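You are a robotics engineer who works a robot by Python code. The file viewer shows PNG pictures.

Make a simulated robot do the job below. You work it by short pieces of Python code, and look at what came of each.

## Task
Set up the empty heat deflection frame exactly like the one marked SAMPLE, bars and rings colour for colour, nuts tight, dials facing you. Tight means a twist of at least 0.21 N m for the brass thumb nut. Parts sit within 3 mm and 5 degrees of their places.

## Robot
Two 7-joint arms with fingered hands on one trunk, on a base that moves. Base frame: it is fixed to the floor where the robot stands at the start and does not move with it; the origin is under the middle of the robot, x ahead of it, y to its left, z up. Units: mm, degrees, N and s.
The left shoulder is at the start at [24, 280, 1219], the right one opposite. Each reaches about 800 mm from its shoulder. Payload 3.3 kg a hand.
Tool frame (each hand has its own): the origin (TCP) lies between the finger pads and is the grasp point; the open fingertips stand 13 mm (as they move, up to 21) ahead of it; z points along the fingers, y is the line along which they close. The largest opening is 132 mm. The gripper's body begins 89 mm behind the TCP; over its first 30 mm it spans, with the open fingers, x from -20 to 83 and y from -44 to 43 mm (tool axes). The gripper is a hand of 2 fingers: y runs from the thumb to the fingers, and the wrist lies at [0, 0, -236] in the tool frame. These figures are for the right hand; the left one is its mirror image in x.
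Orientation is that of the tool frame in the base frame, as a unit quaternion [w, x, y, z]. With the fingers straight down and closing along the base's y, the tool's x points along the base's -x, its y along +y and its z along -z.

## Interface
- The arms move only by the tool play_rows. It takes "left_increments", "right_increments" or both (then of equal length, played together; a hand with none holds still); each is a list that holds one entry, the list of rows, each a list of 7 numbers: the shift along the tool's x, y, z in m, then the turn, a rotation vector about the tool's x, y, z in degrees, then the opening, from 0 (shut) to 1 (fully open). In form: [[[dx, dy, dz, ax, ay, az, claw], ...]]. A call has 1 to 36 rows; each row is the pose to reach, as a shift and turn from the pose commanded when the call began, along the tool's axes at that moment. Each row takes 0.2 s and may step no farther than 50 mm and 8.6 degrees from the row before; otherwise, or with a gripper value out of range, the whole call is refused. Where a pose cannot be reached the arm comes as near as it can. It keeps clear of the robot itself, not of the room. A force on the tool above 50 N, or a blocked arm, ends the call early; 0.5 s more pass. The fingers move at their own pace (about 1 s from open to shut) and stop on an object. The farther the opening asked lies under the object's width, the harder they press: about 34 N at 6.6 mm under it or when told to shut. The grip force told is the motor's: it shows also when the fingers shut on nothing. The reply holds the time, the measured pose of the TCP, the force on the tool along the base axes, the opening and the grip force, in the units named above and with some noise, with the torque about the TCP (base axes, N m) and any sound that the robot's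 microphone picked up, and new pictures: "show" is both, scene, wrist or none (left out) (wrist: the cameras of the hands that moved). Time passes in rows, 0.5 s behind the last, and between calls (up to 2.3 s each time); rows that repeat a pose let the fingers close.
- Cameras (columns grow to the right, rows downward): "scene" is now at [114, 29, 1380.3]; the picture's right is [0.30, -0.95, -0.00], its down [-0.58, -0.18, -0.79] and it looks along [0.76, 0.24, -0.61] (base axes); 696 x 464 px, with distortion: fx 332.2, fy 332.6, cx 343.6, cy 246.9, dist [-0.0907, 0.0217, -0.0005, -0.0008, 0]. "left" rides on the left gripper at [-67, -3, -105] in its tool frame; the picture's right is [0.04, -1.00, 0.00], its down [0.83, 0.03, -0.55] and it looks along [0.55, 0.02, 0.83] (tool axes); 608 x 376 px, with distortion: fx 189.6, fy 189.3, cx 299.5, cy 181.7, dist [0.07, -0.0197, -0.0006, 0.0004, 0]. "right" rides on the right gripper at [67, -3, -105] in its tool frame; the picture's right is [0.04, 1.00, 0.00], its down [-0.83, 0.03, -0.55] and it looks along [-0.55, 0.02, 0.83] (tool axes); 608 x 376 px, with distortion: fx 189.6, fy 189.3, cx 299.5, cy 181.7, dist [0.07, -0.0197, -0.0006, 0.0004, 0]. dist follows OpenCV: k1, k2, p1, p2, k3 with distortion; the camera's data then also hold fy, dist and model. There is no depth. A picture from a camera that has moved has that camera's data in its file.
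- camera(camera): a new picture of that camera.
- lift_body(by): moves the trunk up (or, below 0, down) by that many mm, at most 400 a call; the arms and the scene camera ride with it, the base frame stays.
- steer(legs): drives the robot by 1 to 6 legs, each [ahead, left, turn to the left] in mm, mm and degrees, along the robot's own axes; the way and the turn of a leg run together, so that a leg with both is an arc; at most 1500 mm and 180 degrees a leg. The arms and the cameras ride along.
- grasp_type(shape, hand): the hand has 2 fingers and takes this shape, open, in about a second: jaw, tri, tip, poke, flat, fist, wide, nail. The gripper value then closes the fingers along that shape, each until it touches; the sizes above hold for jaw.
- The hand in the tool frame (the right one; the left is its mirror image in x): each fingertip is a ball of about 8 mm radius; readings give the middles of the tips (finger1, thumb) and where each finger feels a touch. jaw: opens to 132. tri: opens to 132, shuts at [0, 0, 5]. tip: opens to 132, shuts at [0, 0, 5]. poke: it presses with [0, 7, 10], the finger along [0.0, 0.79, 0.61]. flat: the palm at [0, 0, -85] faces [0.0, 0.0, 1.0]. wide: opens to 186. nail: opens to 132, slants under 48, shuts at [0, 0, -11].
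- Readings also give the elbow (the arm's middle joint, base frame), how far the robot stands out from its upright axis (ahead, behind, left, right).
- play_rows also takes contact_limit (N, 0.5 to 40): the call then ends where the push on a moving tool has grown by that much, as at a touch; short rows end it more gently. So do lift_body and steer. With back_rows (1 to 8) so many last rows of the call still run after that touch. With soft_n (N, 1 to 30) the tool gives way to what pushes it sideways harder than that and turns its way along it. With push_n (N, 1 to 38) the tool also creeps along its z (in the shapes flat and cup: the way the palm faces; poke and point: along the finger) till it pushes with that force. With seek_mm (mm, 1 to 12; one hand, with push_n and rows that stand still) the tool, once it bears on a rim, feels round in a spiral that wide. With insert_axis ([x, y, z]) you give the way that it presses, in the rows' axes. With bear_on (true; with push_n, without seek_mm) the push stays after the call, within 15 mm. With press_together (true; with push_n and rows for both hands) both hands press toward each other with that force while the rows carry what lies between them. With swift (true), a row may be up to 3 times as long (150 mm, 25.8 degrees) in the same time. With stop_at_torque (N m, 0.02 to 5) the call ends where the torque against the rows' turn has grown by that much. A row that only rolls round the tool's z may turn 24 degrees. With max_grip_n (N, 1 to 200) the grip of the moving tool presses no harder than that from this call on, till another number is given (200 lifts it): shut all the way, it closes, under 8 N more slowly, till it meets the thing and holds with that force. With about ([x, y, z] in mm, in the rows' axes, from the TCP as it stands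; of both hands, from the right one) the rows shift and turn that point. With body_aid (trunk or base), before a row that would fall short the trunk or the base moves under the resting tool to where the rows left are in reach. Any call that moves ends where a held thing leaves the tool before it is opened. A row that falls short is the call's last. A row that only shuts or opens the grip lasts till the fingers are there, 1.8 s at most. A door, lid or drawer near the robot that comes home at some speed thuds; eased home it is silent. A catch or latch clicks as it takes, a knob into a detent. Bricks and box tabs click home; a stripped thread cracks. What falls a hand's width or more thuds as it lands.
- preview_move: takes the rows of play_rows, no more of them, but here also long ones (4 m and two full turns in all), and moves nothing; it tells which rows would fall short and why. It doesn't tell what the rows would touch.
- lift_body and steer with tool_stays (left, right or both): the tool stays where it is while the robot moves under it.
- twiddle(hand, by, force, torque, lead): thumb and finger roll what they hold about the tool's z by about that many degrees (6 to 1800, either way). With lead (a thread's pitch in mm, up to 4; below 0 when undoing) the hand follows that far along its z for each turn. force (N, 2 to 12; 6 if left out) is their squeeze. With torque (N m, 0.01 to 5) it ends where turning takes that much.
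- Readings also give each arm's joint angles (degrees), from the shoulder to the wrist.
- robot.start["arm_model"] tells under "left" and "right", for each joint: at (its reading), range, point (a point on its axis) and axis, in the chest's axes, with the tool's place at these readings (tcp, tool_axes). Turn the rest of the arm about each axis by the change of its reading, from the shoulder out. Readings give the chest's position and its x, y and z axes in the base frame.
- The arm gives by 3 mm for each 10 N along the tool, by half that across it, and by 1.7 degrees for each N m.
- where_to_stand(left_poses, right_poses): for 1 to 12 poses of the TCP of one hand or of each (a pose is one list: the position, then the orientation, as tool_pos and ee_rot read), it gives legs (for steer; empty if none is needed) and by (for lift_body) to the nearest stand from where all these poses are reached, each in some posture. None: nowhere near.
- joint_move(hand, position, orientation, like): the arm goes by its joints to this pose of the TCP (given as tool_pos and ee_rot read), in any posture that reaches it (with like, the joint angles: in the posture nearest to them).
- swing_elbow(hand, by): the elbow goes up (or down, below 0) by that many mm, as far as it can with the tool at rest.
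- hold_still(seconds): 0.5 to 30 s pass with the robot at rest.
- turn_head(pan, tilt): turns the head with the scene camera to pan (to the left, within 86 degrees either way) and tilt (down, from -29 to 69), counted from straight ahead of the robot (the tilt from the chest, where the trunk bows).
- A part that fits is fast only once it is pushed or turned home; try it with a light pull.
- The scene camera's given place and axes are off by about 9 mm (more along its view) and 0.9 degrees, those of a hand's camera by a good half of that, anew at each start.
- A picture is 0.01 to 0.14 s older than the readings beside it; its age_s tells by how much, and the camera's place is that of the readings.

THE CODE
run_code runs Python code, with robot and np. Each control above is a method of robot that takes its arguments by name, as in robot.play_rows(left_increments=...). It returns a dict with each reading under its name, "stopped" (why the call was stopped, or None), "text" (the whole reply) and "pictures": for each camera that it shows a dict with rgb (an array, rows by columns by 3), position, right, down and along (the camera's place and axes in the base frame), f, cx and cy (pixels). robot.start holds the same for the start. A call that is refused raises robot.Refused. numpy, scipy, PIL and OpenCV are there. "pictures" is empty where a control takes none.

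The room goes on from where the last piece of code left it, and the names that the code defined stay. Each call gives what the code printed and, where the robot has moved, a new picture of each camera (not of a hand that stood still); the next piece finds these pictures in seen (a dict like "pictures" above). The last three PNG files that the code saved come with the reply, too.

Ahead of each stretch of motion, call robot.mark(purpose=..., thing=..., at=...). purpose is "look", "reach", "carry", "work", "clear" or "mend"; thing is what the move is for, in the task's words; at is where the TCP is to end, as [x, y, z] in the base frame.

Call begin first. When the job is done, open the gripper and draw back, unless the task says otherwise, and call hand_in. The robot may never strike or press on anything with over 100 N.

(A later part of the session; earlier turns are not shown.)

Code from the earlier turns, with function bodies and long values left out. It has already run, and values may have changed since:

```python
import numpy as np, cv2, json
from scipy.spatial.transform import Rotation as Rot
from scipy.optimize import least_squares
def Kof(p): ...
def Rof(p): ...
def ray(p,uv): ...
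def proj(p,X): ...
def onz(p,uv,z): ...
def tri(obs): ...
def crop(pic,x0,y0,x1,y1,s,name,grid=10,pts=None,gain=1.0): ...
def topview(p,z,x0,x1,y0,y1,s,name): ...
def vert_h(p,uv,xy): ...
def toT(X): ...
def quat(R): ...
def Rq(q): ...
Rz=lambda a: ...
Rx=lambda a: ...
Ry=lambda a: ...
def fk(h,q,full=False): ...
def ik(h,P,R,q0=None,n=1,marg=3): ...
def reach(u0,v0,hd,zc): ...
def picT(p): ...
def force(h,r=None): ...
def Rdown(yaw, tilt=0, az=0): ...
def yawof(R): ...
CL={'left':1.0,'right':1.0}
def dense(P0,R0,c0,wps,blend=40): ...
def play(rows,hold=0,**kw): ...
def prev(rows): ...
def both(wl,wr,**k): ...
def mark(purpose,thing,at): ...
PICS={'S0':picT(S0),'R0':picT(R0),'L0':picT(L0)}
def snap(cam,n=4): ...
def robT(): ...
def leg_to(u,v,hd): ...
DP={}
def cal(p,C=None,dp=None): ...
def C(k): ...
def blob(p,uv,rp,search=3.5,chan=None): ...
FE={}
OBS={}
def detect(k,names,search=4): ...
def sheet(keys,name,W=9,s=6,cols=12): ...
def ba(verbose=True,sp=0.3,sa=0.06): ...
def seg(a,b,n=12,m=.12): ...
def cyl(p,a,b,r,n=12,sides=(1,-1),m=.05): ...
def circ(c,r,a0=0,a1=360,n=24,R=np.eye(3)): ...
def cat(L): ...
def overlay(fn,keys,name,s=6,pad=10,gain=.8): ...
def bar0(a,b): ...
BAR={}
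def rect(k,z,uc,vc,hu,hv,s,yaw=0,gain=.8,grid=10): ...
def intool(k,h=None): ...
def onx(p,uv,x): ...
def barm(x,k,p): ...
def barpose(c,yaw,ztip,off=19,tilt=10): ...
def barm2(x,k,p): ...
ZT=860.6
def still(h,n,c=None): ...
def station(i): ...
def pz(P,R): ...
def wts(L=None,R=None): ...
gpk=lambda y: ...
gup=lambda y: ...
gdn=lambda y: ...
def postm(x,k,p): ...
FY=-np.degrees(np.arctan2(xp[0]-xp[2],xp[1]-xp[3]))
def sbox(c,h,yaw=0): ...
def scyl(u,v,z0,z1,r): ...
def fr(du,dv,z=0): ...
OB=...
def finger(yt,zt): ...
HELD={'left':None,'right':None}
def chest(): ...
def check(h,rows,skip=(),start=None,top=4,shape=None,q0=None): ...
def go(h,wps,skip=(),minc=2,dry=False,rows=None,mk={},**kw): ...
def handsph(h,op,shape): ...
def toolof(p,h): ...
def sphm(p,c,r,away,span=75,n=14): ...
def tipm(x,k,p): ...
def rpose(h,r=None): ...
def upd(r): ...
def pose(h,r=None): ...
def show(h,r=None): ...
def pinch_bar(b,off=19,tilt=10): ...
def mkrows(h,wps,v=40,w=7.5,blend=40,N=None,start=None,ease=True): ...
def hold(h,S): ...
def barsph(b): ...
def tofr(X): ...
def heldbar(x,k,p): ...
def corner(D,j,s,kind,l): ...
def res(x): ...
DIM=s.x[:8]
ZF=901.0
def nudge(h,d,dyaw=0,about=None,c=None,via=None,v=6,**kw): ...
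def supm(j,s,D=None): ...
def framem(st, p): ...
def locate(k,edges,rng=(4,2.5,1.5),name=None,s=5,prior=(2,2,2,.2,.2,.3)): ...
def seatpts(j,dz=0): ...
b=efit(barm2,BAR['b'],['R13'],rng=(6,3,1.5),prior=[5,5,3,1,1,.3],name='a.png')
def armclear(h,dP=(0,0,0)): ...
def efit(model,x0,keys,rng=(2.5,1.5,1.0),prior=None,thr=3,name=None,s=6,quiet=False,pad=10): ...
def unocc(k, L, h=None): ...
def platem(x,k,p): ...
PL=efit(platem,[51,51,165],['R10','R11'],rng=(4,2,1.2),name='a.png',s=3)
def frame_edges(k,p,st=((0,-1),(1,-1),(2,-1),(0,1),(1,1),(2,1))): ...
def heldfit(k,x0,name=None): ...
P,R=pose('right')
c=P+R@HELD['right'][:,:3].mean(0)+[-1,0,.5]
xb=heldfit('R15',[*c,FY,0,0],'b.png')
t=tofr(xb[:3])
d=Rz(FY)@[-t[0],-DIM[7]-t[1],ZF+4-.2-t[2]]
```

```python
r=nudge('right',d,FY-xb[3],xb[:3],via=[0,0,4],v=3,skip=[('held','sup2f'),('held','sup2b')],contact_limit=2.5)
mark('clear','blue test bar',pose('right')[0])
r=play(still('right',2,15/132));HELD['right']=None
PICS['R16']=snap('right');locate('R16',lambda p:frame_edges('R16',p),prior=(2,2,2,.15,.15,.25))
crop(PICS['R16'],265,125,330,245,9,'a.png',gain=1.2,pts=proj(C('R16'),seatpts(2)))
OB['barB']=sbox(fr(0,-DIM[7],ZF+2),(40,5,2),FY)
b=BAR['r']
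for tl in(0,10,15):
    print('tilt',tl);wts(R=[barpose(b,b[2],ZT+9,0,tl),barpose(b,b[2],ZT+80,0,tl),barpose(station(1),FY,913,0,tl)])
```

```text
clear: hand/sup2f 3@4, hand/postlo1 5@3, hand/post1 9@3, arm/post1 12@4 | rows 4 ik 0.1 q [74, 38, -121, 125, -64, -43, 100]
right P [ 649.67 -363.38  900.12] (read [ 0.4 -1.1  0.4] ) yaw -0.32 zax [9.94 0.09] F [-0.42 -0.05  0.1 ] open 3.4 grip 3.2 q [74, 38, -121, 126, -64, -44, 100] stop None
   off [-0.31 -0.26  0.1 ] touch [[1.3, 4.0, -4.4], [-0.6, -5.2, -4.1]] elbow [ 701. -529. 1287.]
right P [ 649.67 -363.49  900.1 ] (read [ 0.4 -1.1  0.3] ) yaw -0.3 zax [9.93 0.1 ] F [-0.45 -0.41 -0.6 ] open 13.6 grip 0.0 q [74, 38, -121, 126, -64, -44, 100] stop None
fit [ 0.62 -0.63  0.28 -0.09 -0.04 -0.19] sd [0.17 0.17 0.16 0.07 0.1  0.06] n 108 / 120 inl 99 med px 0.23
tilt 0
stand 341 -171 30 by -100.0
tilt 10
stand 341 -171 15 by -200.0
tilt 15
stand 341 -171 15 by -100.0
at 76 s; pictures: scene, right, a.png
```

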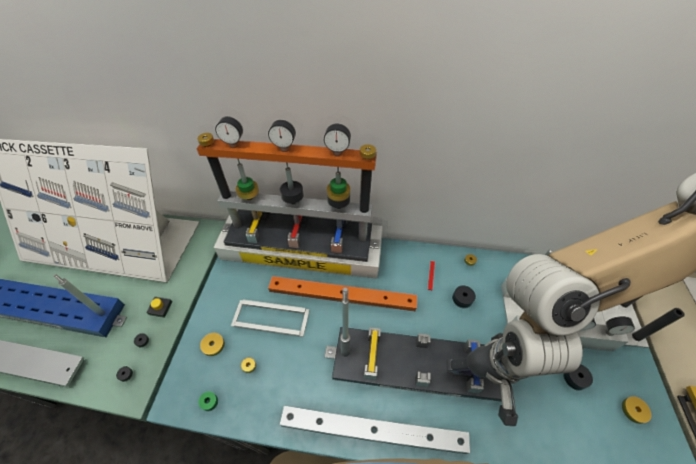

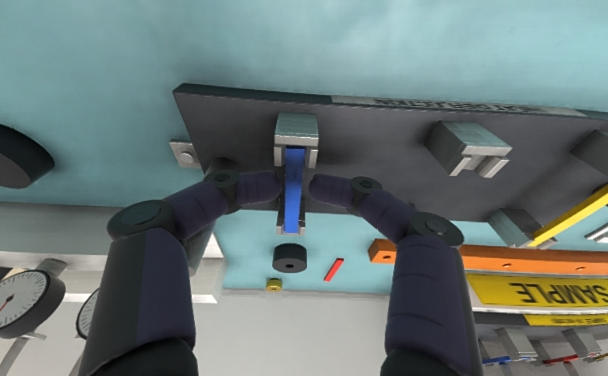

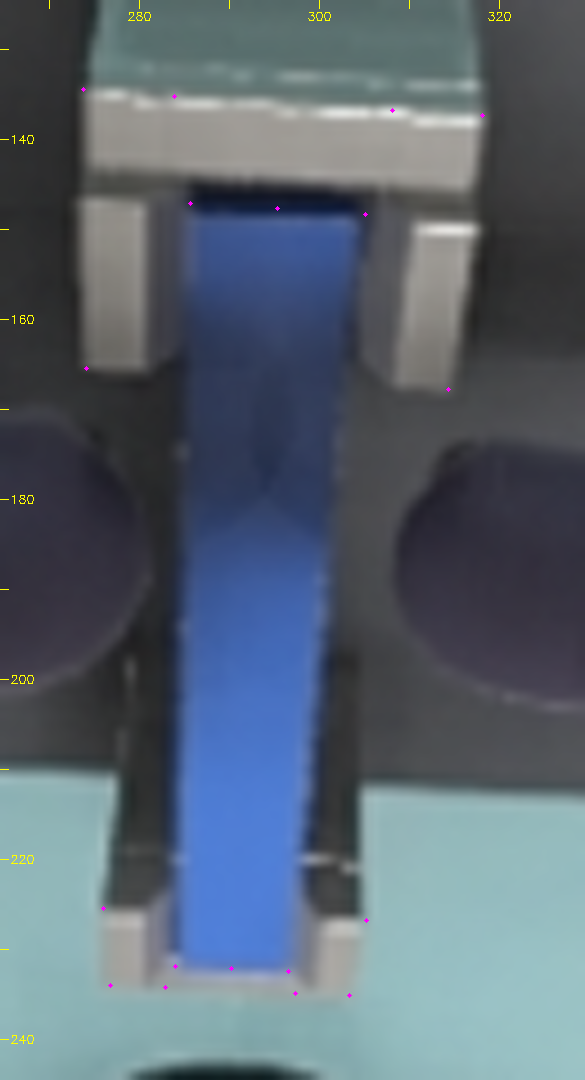

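```python
P,R=pose('right');b=BAR['r']
for off,tl in((15,15),(17,12),(19,10)):
    Ph,Rh=barpose(b,b[2],ZT+8+20,off,tl)
    wp=[(P+[-4,0,24],R,15/132,12),([640,-320,945],Rdown(-2,tl,-2),.13,25),([720,-280,950],Rh,.14,40),(Ph+[-20,0,35],Rh,21/132,35),(Ph,Rh,21/132,12)]
    print(off,tl,go('right',wp+[(Ph-[0,0,18],Rh)],mk=dict(blend=25),dry=True,skip=['table']))
```

```text
clear: hand/barB 3@1, hand/sup2f 3@1, hand/postlo1 5@1, hand/post1 9@1 | rows 17 ik 0.2 q [74, 18, -118, 64, -49, -14, 70]
15 15 True
clear: hand/barB 3@1, hand/sup2f 3@1, hand/postlo1 5@1, hand/post1 9@1 | rows 17 ik 0.2 q [74, 17, -118, 60, -50, -10, 69]
17 12 True
clear: hand/sup2f 3@1, hand/barB 3@1, hand/postlo1 5@1, hand/post1 9@1 | rows 16 ik 0.1 q [74, 17, -118, 58, -51, -6, 68]
19 10 True
at 76 s; pictures: scene
```

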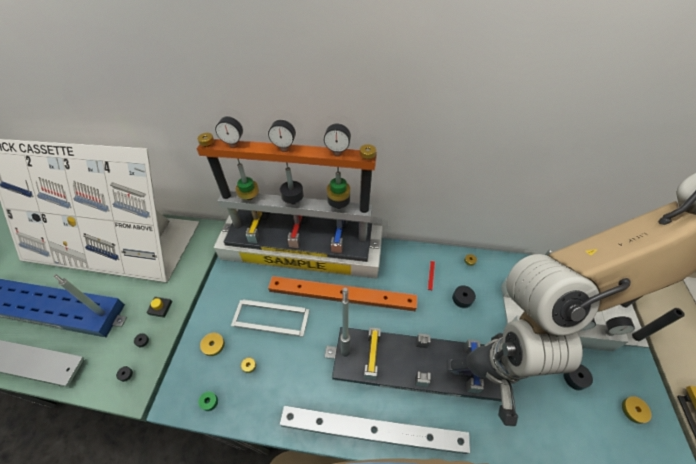

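```python
off,tl=16,10;Ph,Rh=barpose(b,b[2],ZT+8+20,off,tl)
wp=[(P+[-4,0,24],R,15/132,12),([640,-320,945],Rdown(-2,tl,-2),.13,25),([720,-280,950],Rh,.14,40),(Ph+[-20,0,35],Rh,21/132,35),(Ph,Rh,21/132,12)]
assert go('right',wp+[(Ph-[0,0,18],Rh)],mk=dict(blend=25),dry=True,skip=['table'])
mark('reach','red test bar',Ph)
r=go('right',wp,mk=dict(blend=25));armclear('right',(0,0,-20))
PICS['R17']=snap('right');PICS['S17']=snap('scene')
b=efit(barm2,[*BAR['r'][:3],80,10,ZT+4],['R17'],rng=(6,3,1.5),prior=[5,5,3,1,1,.3],name='a.png')
```

```text
clear: hand/barB 3@1, hand/sup2f 3@1, hand/postlo1 5@1, hand/post1 9@1 | rows 17 ik 0.2 q [74, 16, -118, 57, -51, -6, 67]
clear: hand/barB 3@1, hand/sup2f 3@1, hand/postlo1 5@1, hand/post1 9@1 | rows 16 ik 0.1 q [77, 18, -117, 61, -53, -7, 69]
right P [ 868.42 -295.56  877.38] (read [-1.8 -0.9 -0.1] ) yaw -6.36 zax [10.2  -1.13] F [ 0.32  0.89 -0.6 ] open 19.9 grip 0.1 q [79, 18, -122, 65, -50, -6, 73] stop None
   off [1.22 1.33 0.11] touch None elbow [ 715. -426. 1298.]
arm axis distance [(134, 'post1'), (156, 'smpUp'), (162, 'wall')]
fit [ 878.64 -298.85   -6.33   79.34    9.86  864.54] sd [0.29 0.07 0.16 0.36 0.12 0.29] n 36 / 36 inl 36 med px 0.07
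at 80 s; pictures: scene, right, a.png
```

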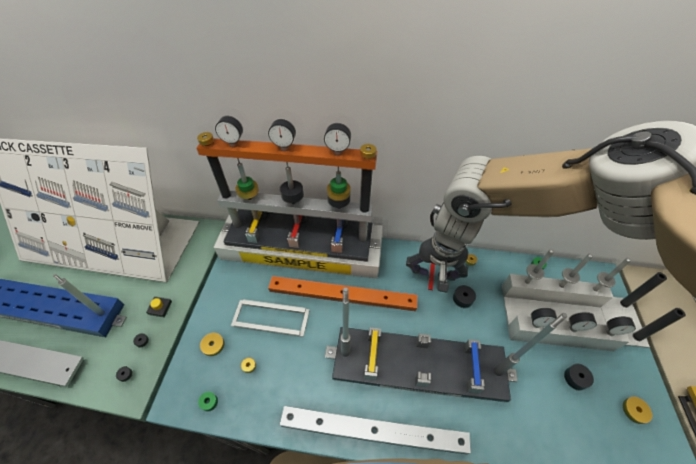

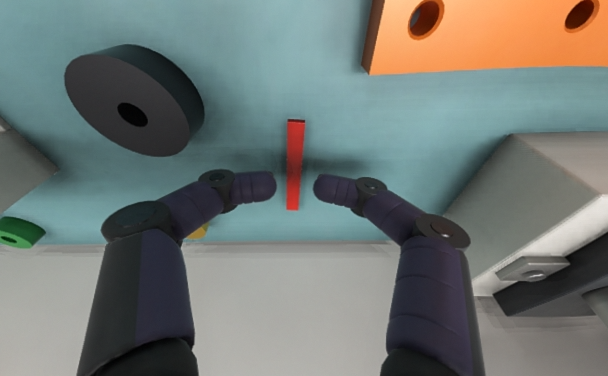

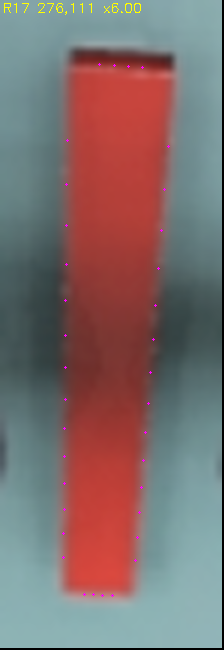

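```python
BAR['r']=b;off=13;mark('reach','red test bar',barpose(b,b[2],ZT+9,off,10)[0])
pinch_bar(b,off,10);hold('right',barsph(b))
P,R=pose('right');Ph,Rh=barpose(station(1),FY,ZF+11+17,off,10)
mark('carry','red test bar',Ph)
wp=[(P+[0,0,26],R,0,8),([800,-288,935],Rdown(-4,10,-4),0,30),(Ph+[15,0,12],Rh,0,30),(Ph,Rh,0,12)]
r=go('right',wp,skip=['table'],mk=dict(blend=25))
PICS['R18']=snap('right');locate('R18',lambda p:frame_edges('R18',p),name='a.png',prior=(2,2,2,.15,.15,.25))
P,R=pose('right');c=P+R@HELD['right'][:,:3].mean(0)+[-.5,0,.5];xb=heldfit('R18',[*c,FY,0,0],'b.png')
```

```text
clear: hand/b2 12@4, hand/orange 46@4, hand/smpBase 51@4, hand/sup1b 62@4 | rows 4 ik 0.1 q [76, 16, -123, 59, -48, -3, 71]
right P [ 867.65 -297.1   860.06] (read [-1.2 -0.2 -1.2] ) yaw -6.33 zax [ 9.63 -1.32] F [ 0.03 -0.28  0.2 ] open 19.9 grip 0.1 q [77, 16, -123, 61, -49, -4, 71] stop None
   off [-0.14 -0.26  0.28] touch None elbow [ 721. -420. 1288.]
right P [ 869.53 -298.28  858.1 ] (read [-1.5 -0.8 -0.5] ) yaw -6.44 zax [ 9.66 -1.32] F [ 0.13 -1.12  4.9 ] open 21.6 grip 0.1 q [76, 16, -123, 59, -48, -4, 71] stop None
[[4.9, 13.3, -4.4], [5.0, -12.5, -4.7]] [0.25, -0.17, 2.3]
right P [ 869.31 -298.3   857.88] (read [-1.5 -0.7 -0.5] ) yaw -6.41 zax [ 9.65 -1.28] F [-0.06 -0.08  1.3 ] open 7.0 grip 5.4 q [76, 16, -123, 60, -48, -4, 71] stop None
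[[0.6, 2.7, -5.8], [0.4, -6.9, -6.3]] [[0.1, 9.2, -11.7], [0.2, -12.6, -11.6]] [-0.18, -0.07, 2.98]
clear: held/sup1f 9@15, held/sup1b 9@15, hand/b2 14@1, hand/sup1f 17@15 | rows 15 ik 0.1 q [80, 16, -120, 118, -70, -32, 119]
right P [ 657.2  -267.82  916.18] (read [-1.  -3.5 -0.2] ) yaw -1.4 zax [10.19 -0.11] F [-0.12 -0.8   0.7 ] open 4.5 grip 2.3 q [80, 15, -120, 119, -70, -33, 120] stop None
   off [-0.57  2.3  -1.5 ] touch [[0.4, 4.1, -3.6], [-0.1, -6.0, -4.8]] elbow [ 720. -413. 1303.]
fit [ 0.03 -1.35  0.99 -0.13  0.22 -0.13] sd [0.16 0.14 0.11 0.05 0.08 0.03] n 142 / 144 inl 125 med px 0.15
fit [ 666.77 -267.95  921.8    -1.16   -2.08    1.01] sd [0.63 0.13 0.74 0.22 0.55 2.46] n 17 / 38 inl 15 med px 0.11
bar in frame [ -2.3    1.42 922.46] yaw -0.1 pitch -2.08
at 87 s; pictures: scene, right, a.png, b.png
```

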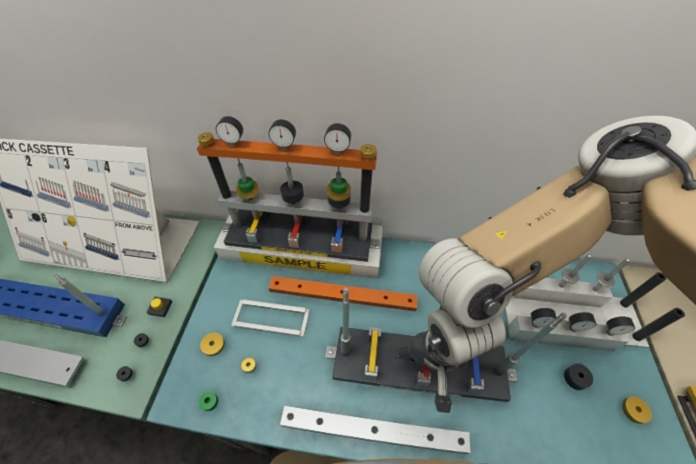

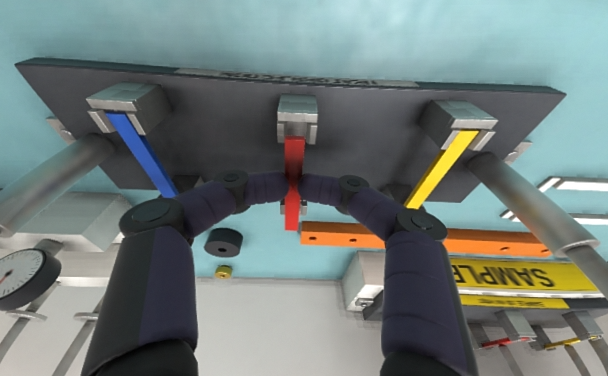

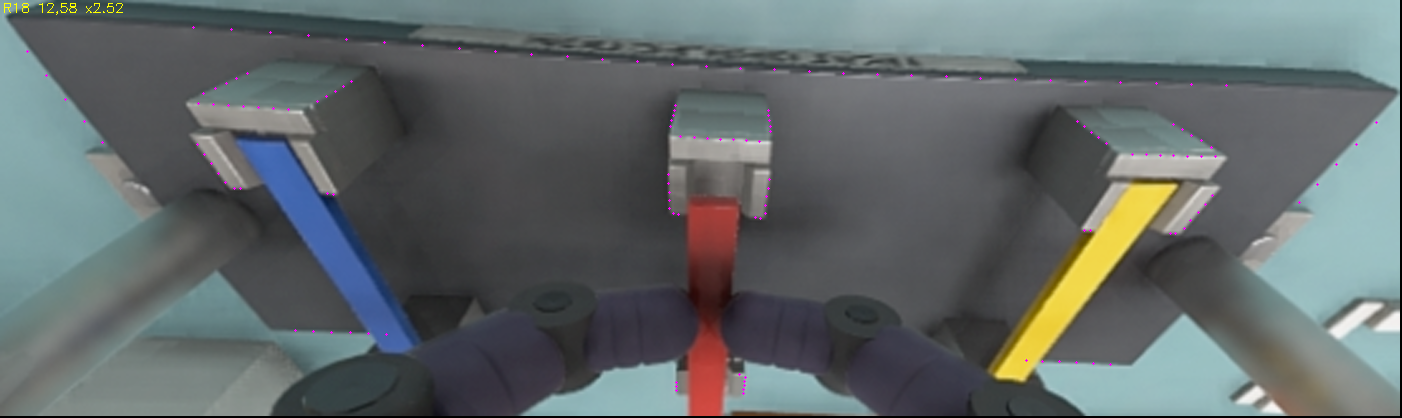

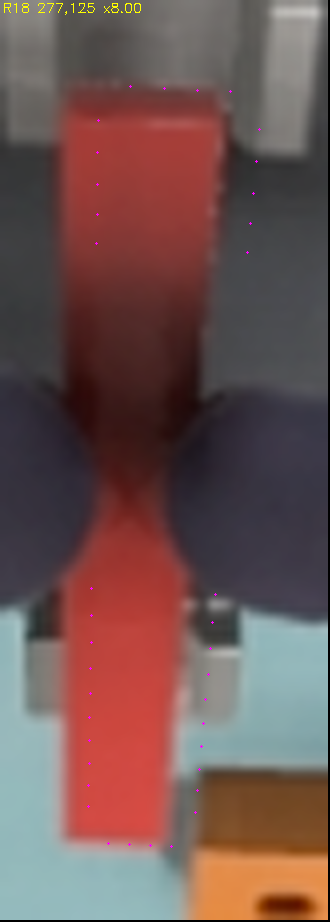

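```python
PL[2]=161.5;locate('R18',lambda p:frame_edges('R18',p),prior=(2,2,2,.15,.15,.25))
def barcorners(k,uvs,c):
    p=C(k)
    def res(x):
        Rb=Rz(x[3])@Ry(x[4]);X=np.array([x[:3]+Rb@[a,b_,0] for a,b_ in((-40,-5),(-40,5),(40,-5),(40,5))])
        return np.r_[((proj(p,X)-uvs)/.4).ravel(),(x[2]-c[2])/.7,x[4]/2]
    s=least_squares(res,[*c,FY,0]);print('bar in frame',tofr(s.x[:3]),'yaw',(s.x[3]-FY).round(2),'pitch',s.x[4].round(2),'res',np.abs(s.fun).max().round(1));return np.r_[s.x,0]
xb=barcorners('R18',np.array([(284.3,139.4),(304.5,140.1),(284.5,229.2),(297.5,229.6)]),c+DP['R18'][:3])
t=tofr(xb[:3]);d=Rz(FY)@[-t[0],-t[1],ZF+4+7-t[2]];SK=[('held','sup1f'),('held','sup1b')]
r=nudge('right',d,FY-xb[3],xb[:3],via=[0,0,3],skip=SK)
PICS['R19']=snap('right');locate('R19',lambda p:frame_edges('R19',p),prior=(2,2,2,.15,.15,.25))
crop(PICS['R19'],265,115,330,245,8,'a.png',gain=1.2)
```

```text
fit [ 0.06 -1.31  0.93 -0.15  0.22 -0.14] sd [0.16 0.14 0.11 0.04 0.08 0.03] n 135 / 144 inl 125 med px 0.14
bar in frame [ -0.63  -0.84 922.27] yaw -0.19 pitch 0.19 res 0.5
clear: hand/sup1f 10@3, held/plate 33@3, hand/plate 35@3, hand/sup1b 36@3 | rows 3 ik 0.1 q [79, 15, -121, 115, -68, -33, 116]
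right P [ 657.22 -268.92  907.02] (read [ 0.3 -1.5  0.4] ) yaw -0.86 zax [10.09 -0.12] F [ 0.65 -0.64 -0.6 ] open 4.5 grip 3.3 q [79, 15, -121, 116, -69, -34, 117] stop None
   off [-0.62 -1.88  1.12] touch [[-0.7, 4.1, -3.9], [0.0, -6.0, -4.1]] elbow [ 718. -412. 1296.]
fit [ 0.18  0.56  0.34 -0.11  0.08 -0.16] sd [0.14 0.11 0.1  0.04 0.08 0.03] n 139 / 147 inl 127 med px 0.14
at 88 s; pictures: scene, right, a.png
```

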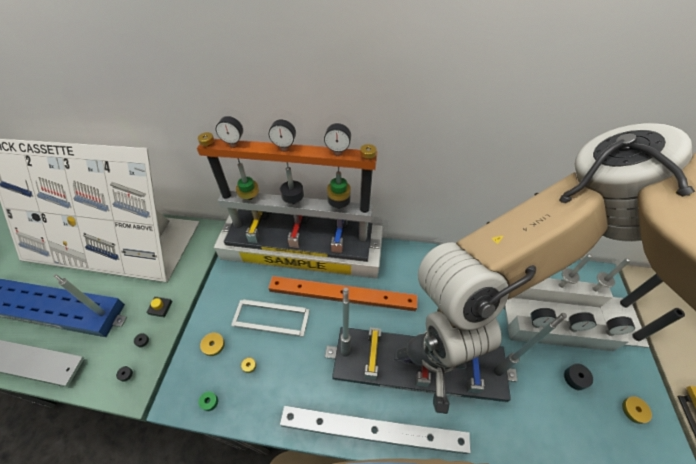

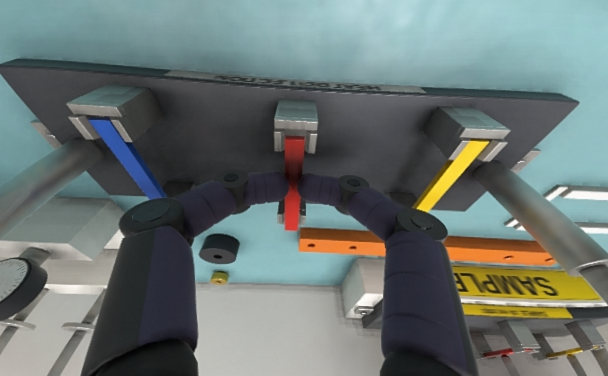

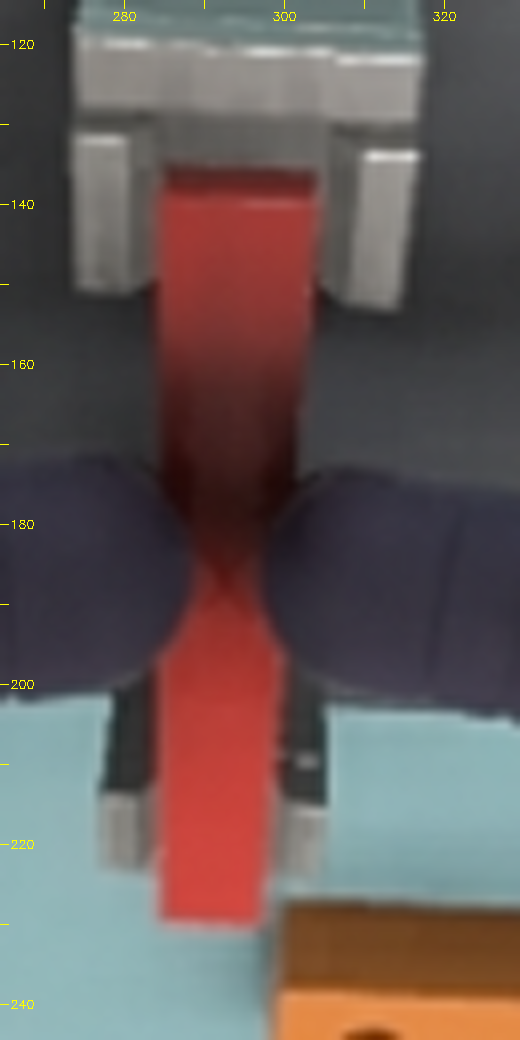

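```python
P,R=pose('right');c=P+R@HELD['right'][:,:3].mean(0)+[0,0,.5]
xb=barcorners('R19',np.array([(284.3,139.1),(304.4,139.8),(284.5,229.4),(297.4,229.9)]),c+DP['R19'][:3])
t=tofr(xb[:3]);d=Rz(FY)@[-t[0],-t[1],ZF+4+.1-t[2]]
r=nudge('right',d,FY-xb[3],xb[:3],via=[0,0,4],v=3,skip=SK,contact_limit=2.5)
mark('clear','red test bar',pose('right')[0])
r=play(still('right',2,15/132));HELD['right']=None
PICS['R20']=snap('right');locate('R20',lambda p:frame_edges('R20',p),prior=(2,2,2,.15,.15,.25))
crop(PICS['R20'],265,115,330,245,8,'a.png',gain=1.2,pts=proj(C('R20'),seatpts(1)))
OB['barR']=sbox(fr(0,0,ZF+2),(40,5,2),FY)
print(yawof(pose('left')[1]),pose('left')[0],chest()[0])
for y in(89,-91):
    print(y);wts(R=[gpk(y),([545,-190,1000],Rdown(y)),([600,-250,1135],Rdown(y)),gup(y),gdn(y)])
```

```text
bar in frame [ -0.15   0.06 912.53] yaw 0.32 pitch -0.3 res 0.5
clear: hand/sup1f 8@4, held/plate 27@4, hand/plate 29@4, hand/sup1b 36@4 | rows 4 ik 0.1 q [78, 15, -121, 114, -67, -34, 115]
right P [ 656.94 -268.03  899.7 ] (read [ 0.4 -2.4 -0.9] ) yaw -1.32 zax [10.08 -0.33] F [ 0.02 -0.14  0.5 ] open 4.5 grip 3.6 q [78, 15, -121, 115, -68, -34, 116] stop None
   off [-0.43  0.88  0.11] touch [[1.0, 4.4, -3.6], [0.0, -6.1, -4.1]] elbow [ 715. -411. 1289.]
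right P [ 656.89 -268.26  899.59] (read [ 0.3 -2.4 -0.9] ) yaw -1.32 zax [10.07 -0.34] F [-0.8   0.12 -0.1 ] open 14.1 grip 0.1 q [78, 15, -121, 115, -68, -34, 116] stop None
fit [ 0.3  -0.29  0.14 -0.01  0.14 -0.2 ] sd [0.13 0.1  0.1  0.03 0.08 0.02] n 136 / 143 inl 122 med px 0.17
[149.9    0.08  -0.16] [ 545.26  251.64 1315.98] [ 346.04 -166.18 1366.5 ]
89
stand 341 -171 15 by 0.0
-91
stand 249 -118 30 by 100.0
at 91 s; pictures: scene, right, a.png
```

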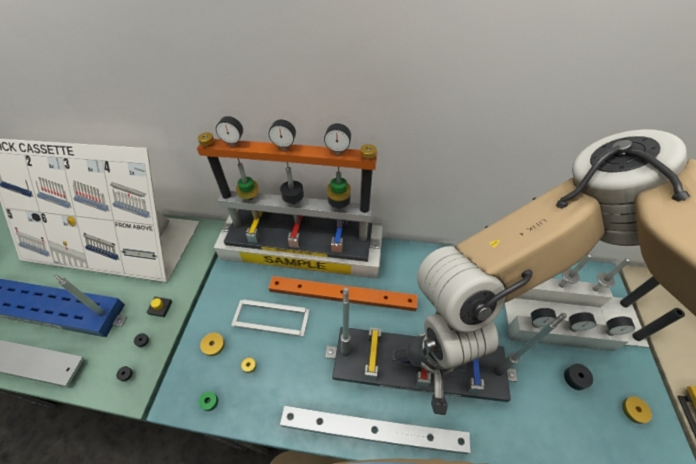

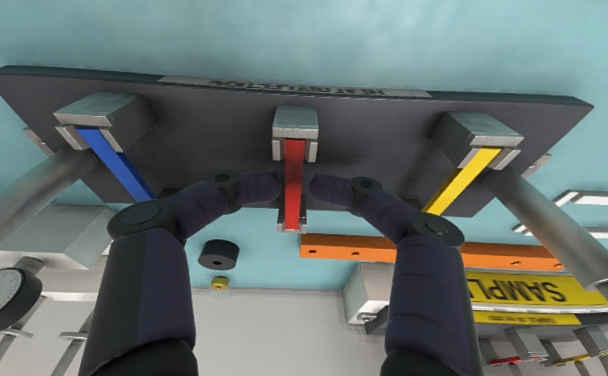

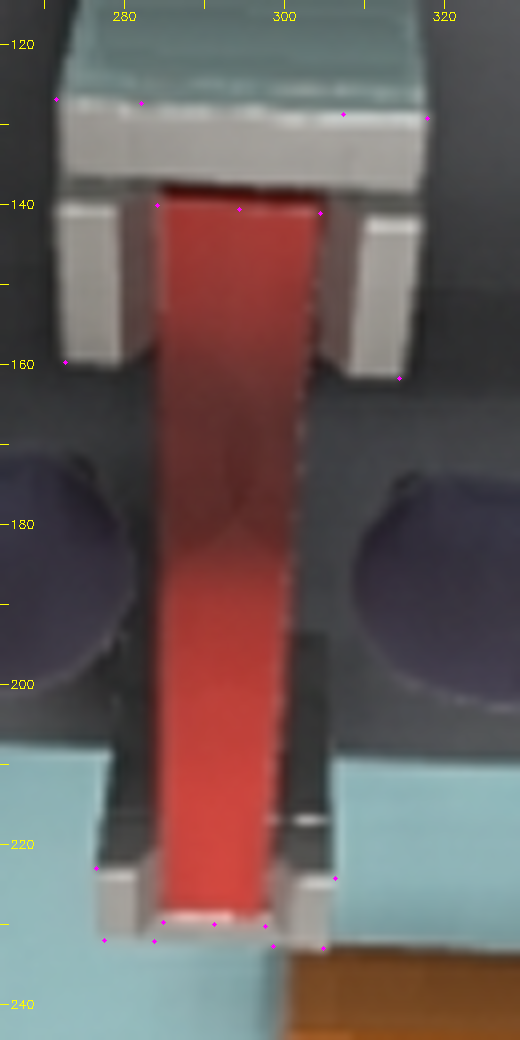

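```python
P,R=pose('right');GC=(FE['G1']+FE['G5'])/2;GY=-np.degrees(np.arctan2(*(FE['G1']-FE['G5'])[:2]));print(GC,GY,FE['G3'])
Pm=np.array([615,-250,965.]);Ph=np.array([GC[0],GC[1],ZT+17+28]);Rh=Rdown(GY+90)
mark('reach','grey guide beam',Ph)
r=go('right',[(P+[-4,0,24],R,15/132,12),(Pm,Rdown(35,3,35),.2,25)],mk=dict(blend=15))
r=upd(robot.grasp_type(shape='jaw',hand='right'));CL['right']=1.0
r=go('right',[([560,-205,940],Rdown(75),.5,30),(Ph,Rh,52/132,20)],mk=dict(blend=25));print(r['right_fingertips'])
PICS['R21']=snap('right');PICS['S21']=snap('scene')
```

```text
[ 539.08 -189.91  880.44] -1.128056802111548 [ 539.2  -190.02  880.39]
clear: hand/barR 3@1, hand/sup1f 8@1, hand/plate 30@1, hand/sup0f 36@1 | rows 9 ik 0.1 q [87, 14, -115, 126, -70, -20, 90]
right P [ 613.24 -250.98  965.87] (read [ 1.  -0.6 -1.1] ) yaw 34.8 zax [2.42 1.98] F [ 0.2  -1.04 -0.2 ] open 25.2 grip 0.0 q [87, 14, -116, 128, -70, -21, 92] stop None
   off [-1.76 -0.98  0.87] touch None elbow [ 724. -403. 1341.]
clear: hand/gray 20@9, hand/sup1f 27@4, hand/sup0f 31@9, hand/table 32@9 | rows 9 ik 0.2 q [78, -7, -122, 112, -66, -22, 44]
right P [ 540.53 -193.02  903.57] (read [0.2 1.3 0.6] ) yaw 89.38 zax [ 0.19 -0.21] F [-0.05 -0.22 -0.4 ] open 51.3 grip 0.1 q [78, -8, -122, 113, -66, -23, 45] stop None
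   off [ 1.45 -3.11 -2.03] touch None elbow [ 685. -303. 1294.]
[[0.1, 29.4, 4.6], [-0.5, -36.3, 4.2]]
at 96 s; pictures: scene, right
```

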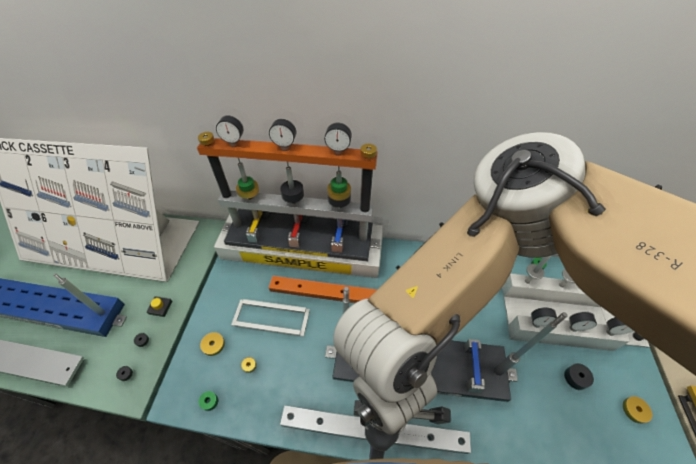

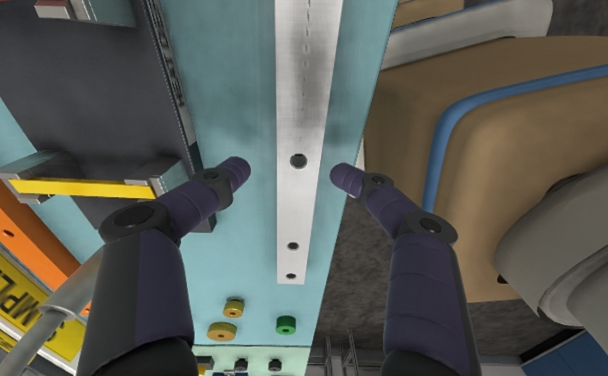

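```python
def hole(k,uv,z,rad,search=4):
    p=C(k);X=onz(p,uv,z);rp=rad*p['f']/((X-p['position'])@p['along']);c=blob(p,uv,rp*.85,search);return onz(p,c,z),c
H3,_=hole('R21',(298,161),880.6,5.7);H2,_=hole('R21',(293,245),880.6,4.5);H1,_=hole('R21',(291,276),880.6,3.5);print(H3,H2,H1)
def beamm(x,k,p):
    f=lambda a,b_:np.array([x[0],x[1],880.6])+Rz(x[2])@[a,b_,0];return [seg(f(s_*x[3],-70),f(s_*x[3],150),25) for s_ in(-1,1)]+[circ(f(0,0),x[4],n=20)]
xg=efit(beamm,[H3[0],H3[1],GY,14.5,5.7],['R21'],rng=(3,2,1.2),name='a.png',s=3.5)
Pg=np.array([xg[0],xg[1],ZT+16.5]);Rg=Rdown(xg[2]+90)
assert np.hypot(*(Pg-GC)[:2])<4
r=go('right',[(Pg+[0,0,14],Rg),(Pg,Rg)],mk=dict(v=10,w=3,blend=4),skip=['gray'])
r=play(still('right',3,0),max_grip_n=200);print(r.get('right_touch'),r['right_fingertips'])
```

```text
[ 539.85 -192.17  880.6 ] [541.5  -98.48 880.6 ] [542.38 -47.3  880.6 ]
fit [ 539.85 -191.66   -1.06   15.69    6.25] sd [0.05 0.12 0.06 0.05 0.08] n 70 / 70 inl 70 med px 0.07
clear: hand/table 4@4, hand/sup0f 26@4, hand/plate 29@4, hand/barY 35@4 | rows 4 ik 0.2 q [74, -7, -125, 107, -63, -24, 39]
right P [ 539.31 -188.8   877.42] (read [-0.7 -0.4  0.2] ) yaw 88.81 zax [0.03 0.09] F [ 0.36 -0.67 -0.6 ] open 52.2 grip 0.0 q [74, -8, -124, 107, -63, -25, 40] stop None
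   off [-0.54  2.86  0.32] touch None elbow [ 678. -304. 1271.]
right P [ 540.29 -190.64  876.82] (read [-0.9  1.1 -0. ] ) yaw 88.82 zax [-0.11  0.17] F [ 0.53  0.35 -1.2 ] open 28.3 grip 33.8 q [74, -7, -124, 107, -63, -25, 40] stop None
[[-0.5, 15.5, 3.8], [-0.4, -16.2, 3.5]] [[0.3, 21.2, 4.7], [0.4, -20.8, 4.1]]
at 100 s; pictures: scene, right, a.png
```

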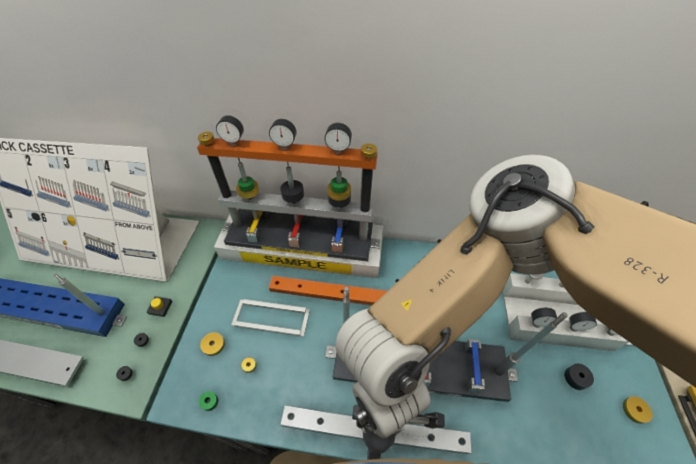

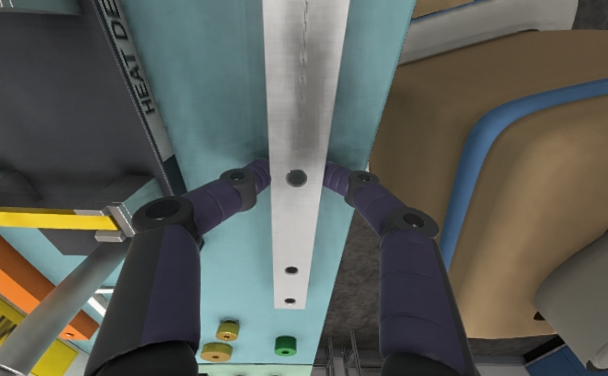

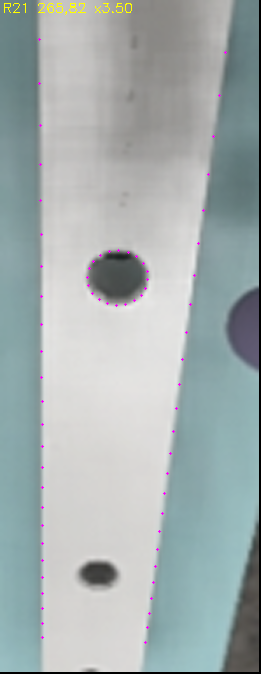

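```python
PICS['R22']=snap('right');P,R=pose('right')
def beamm2(x,k,p,hw=15.7):
    Rb=Rz(x[3])@Rx(x[4])@Ry(x[5]);f=lambda a,b_:np.array(x[:3])+Rb@[a,b_,0]
    return [seg(f(s_*hw,-70),f(s_*hw,-20),10) for s_ in(-1,1)]+[seg(f(s_*hw,15),f(s_*hw,160),20) for s_ in(-1,1)]+[circ(f(0,0),6.25,n=20,R=Rb),circ(f(0,95.4),6.25,n=12,R=Rb),circ(f(0,147.2),6.25,n=12,R=Rb)]
xg=efit(beamm2,[540.3,-191,880.6,-1.1,0,0],['R22'],rng=(3,2,1.2),prior=[3,3,1,2,.5,.5],name='a.png',s=3.5)
GIN=(R.T@(xg[:3]-P),R.T@Rz(xg[3]));print(GIN[0])
OB.pop('gray');hold('right',[[*(xg[:3]+Rz(xg[3])@[a,b_,-10]),10.5] for a in(-6,6) for b_ in np.linspace(-154,154,30)])
Rh=Rz(FY)@GIN[1].T;Ph=fr(0,0,1115+12+20)-Rh@GIN[0];print(Ph)
wp=[(P+[0,0,25],R,0,10),([575,-225,990],Rh,0,35),([612,-262,Ph[2]+2],Rh,0,35),(Ph,Rh,0,20)]
mark('carry','grey guide beam',Ph)
r=go('right',wp,skip=['table'],mk=dict(blend=25),hold=2);print(r.get('right_mean force'),r['right_torque'])
```

```text
fit [ 540.6  -191.76  880.93   -1.18   -0.09   -0.03] sd [0.04 0.18 0.2  0.03 0.09 0.47] n 97 / 104 inl 95 med px 0.15
[ 1.1  -0.32 -4.12]
[ 668.45 -270.03 1142.89]
clear: held/post0 12@15, held/post1 12@15, hand/sup0f 31@1, hand/plate 37@1 | rows 15 ik 0.2 q [116, 27, -101, 129, -76, 19, 29]
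right P [ 666.91 -269.89 1143.69] (read [ 1.7  0.7 -1.4] ) yaw 88.77 zax [0.06 0.23] F [-0.78 -0.02 -4.9 ] open 28.6 grip 34.2 q [121, 26, -106, 131, -70, 20, 31] stop None
   off [-1.54  0.14  0.8 ] touch [[-0.1, 15.7, 4.4], [0.5, -16.0, 3.4]] elbow [ 692. -470. 1504.]
[0.1, -0.08, -5.26] [-0.01, -0.01, 0.03]
at 104 s; pictures: scene, right, a.png
```

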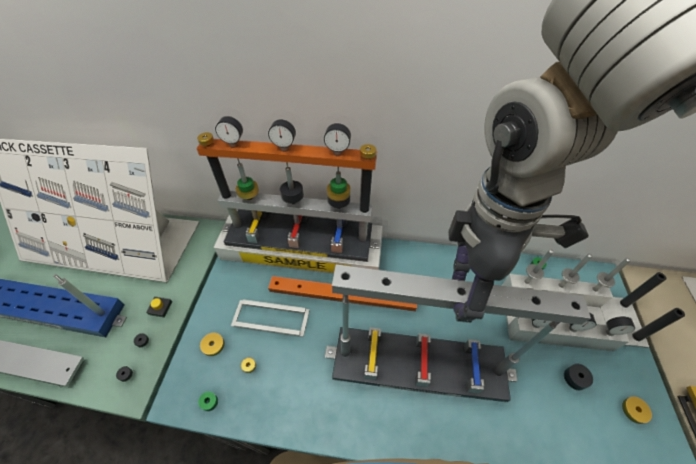

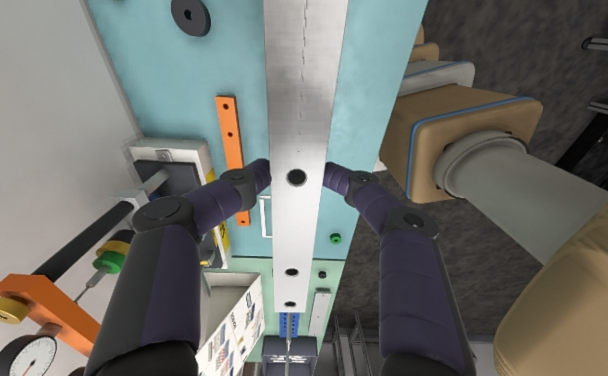

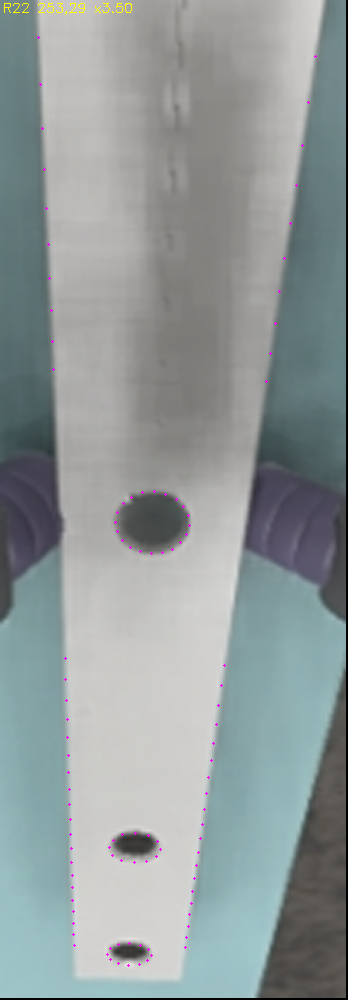

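```python
PICS['R23']=snap('right');PICS['S23']=snap('scene');PICS['L23']=snap('left')
detect('S23',['O1','O2','y1','g1','n1','b1','y2'],3);detect('L23',['O1','O2','O3','y1','g1','n1'],3);detect('R23',['O4','O5','O1','b2','g1'],4)
for k in [k for k in OBS if k[0] in('R23','S23','L23')]:print(k,(proj(C(k[0]),FE[k[1]])-OBS[k]).round(1),end=' ')
crop(PICS['S23'],320,250,620,400,5,'a.png',gain=1.1)
crop(PICS['L23'],100,150,300,340,6,'b.png',gain=1.2)
crop(PICS['R23'],150,0,400,376,3.5,'c.png',gain=1.1)
```

```text
('S23', 'O1') [-0.1  0.1] ('S23', 'O2') [ 0.  -0.1] ('S23', 'y1') [ 0. -0.] ('S23', 'g1') [0.2 0.2] ('S23', 'n1') [ 0.1 -0. ] ('S23', 'b1') [-0. -0.] ('S23', 'y2') [-0.1 -0. ] ('L23', 'O1') [0.1 0.3] ('L23', 'O2') [0.1 0.2] ('L23', 'O3') [-0.   0.3] ('L23', 'y1') [0.2 0.1] ('L23', 'g1') [-0.   0.1] ('L23', 'n1') [0.1 0.4] ('R23', 'O4') [0. 0.] ('R23', 'O5') [-0.  -0.2] ('R23', 'O1') [0.2 0.1] ('R23', 'b2') [ 0.1 -0.9] ('R23', 'g1') [0.3 0.1]
at 104 s; pictures: a.png, b.png, c.png
```

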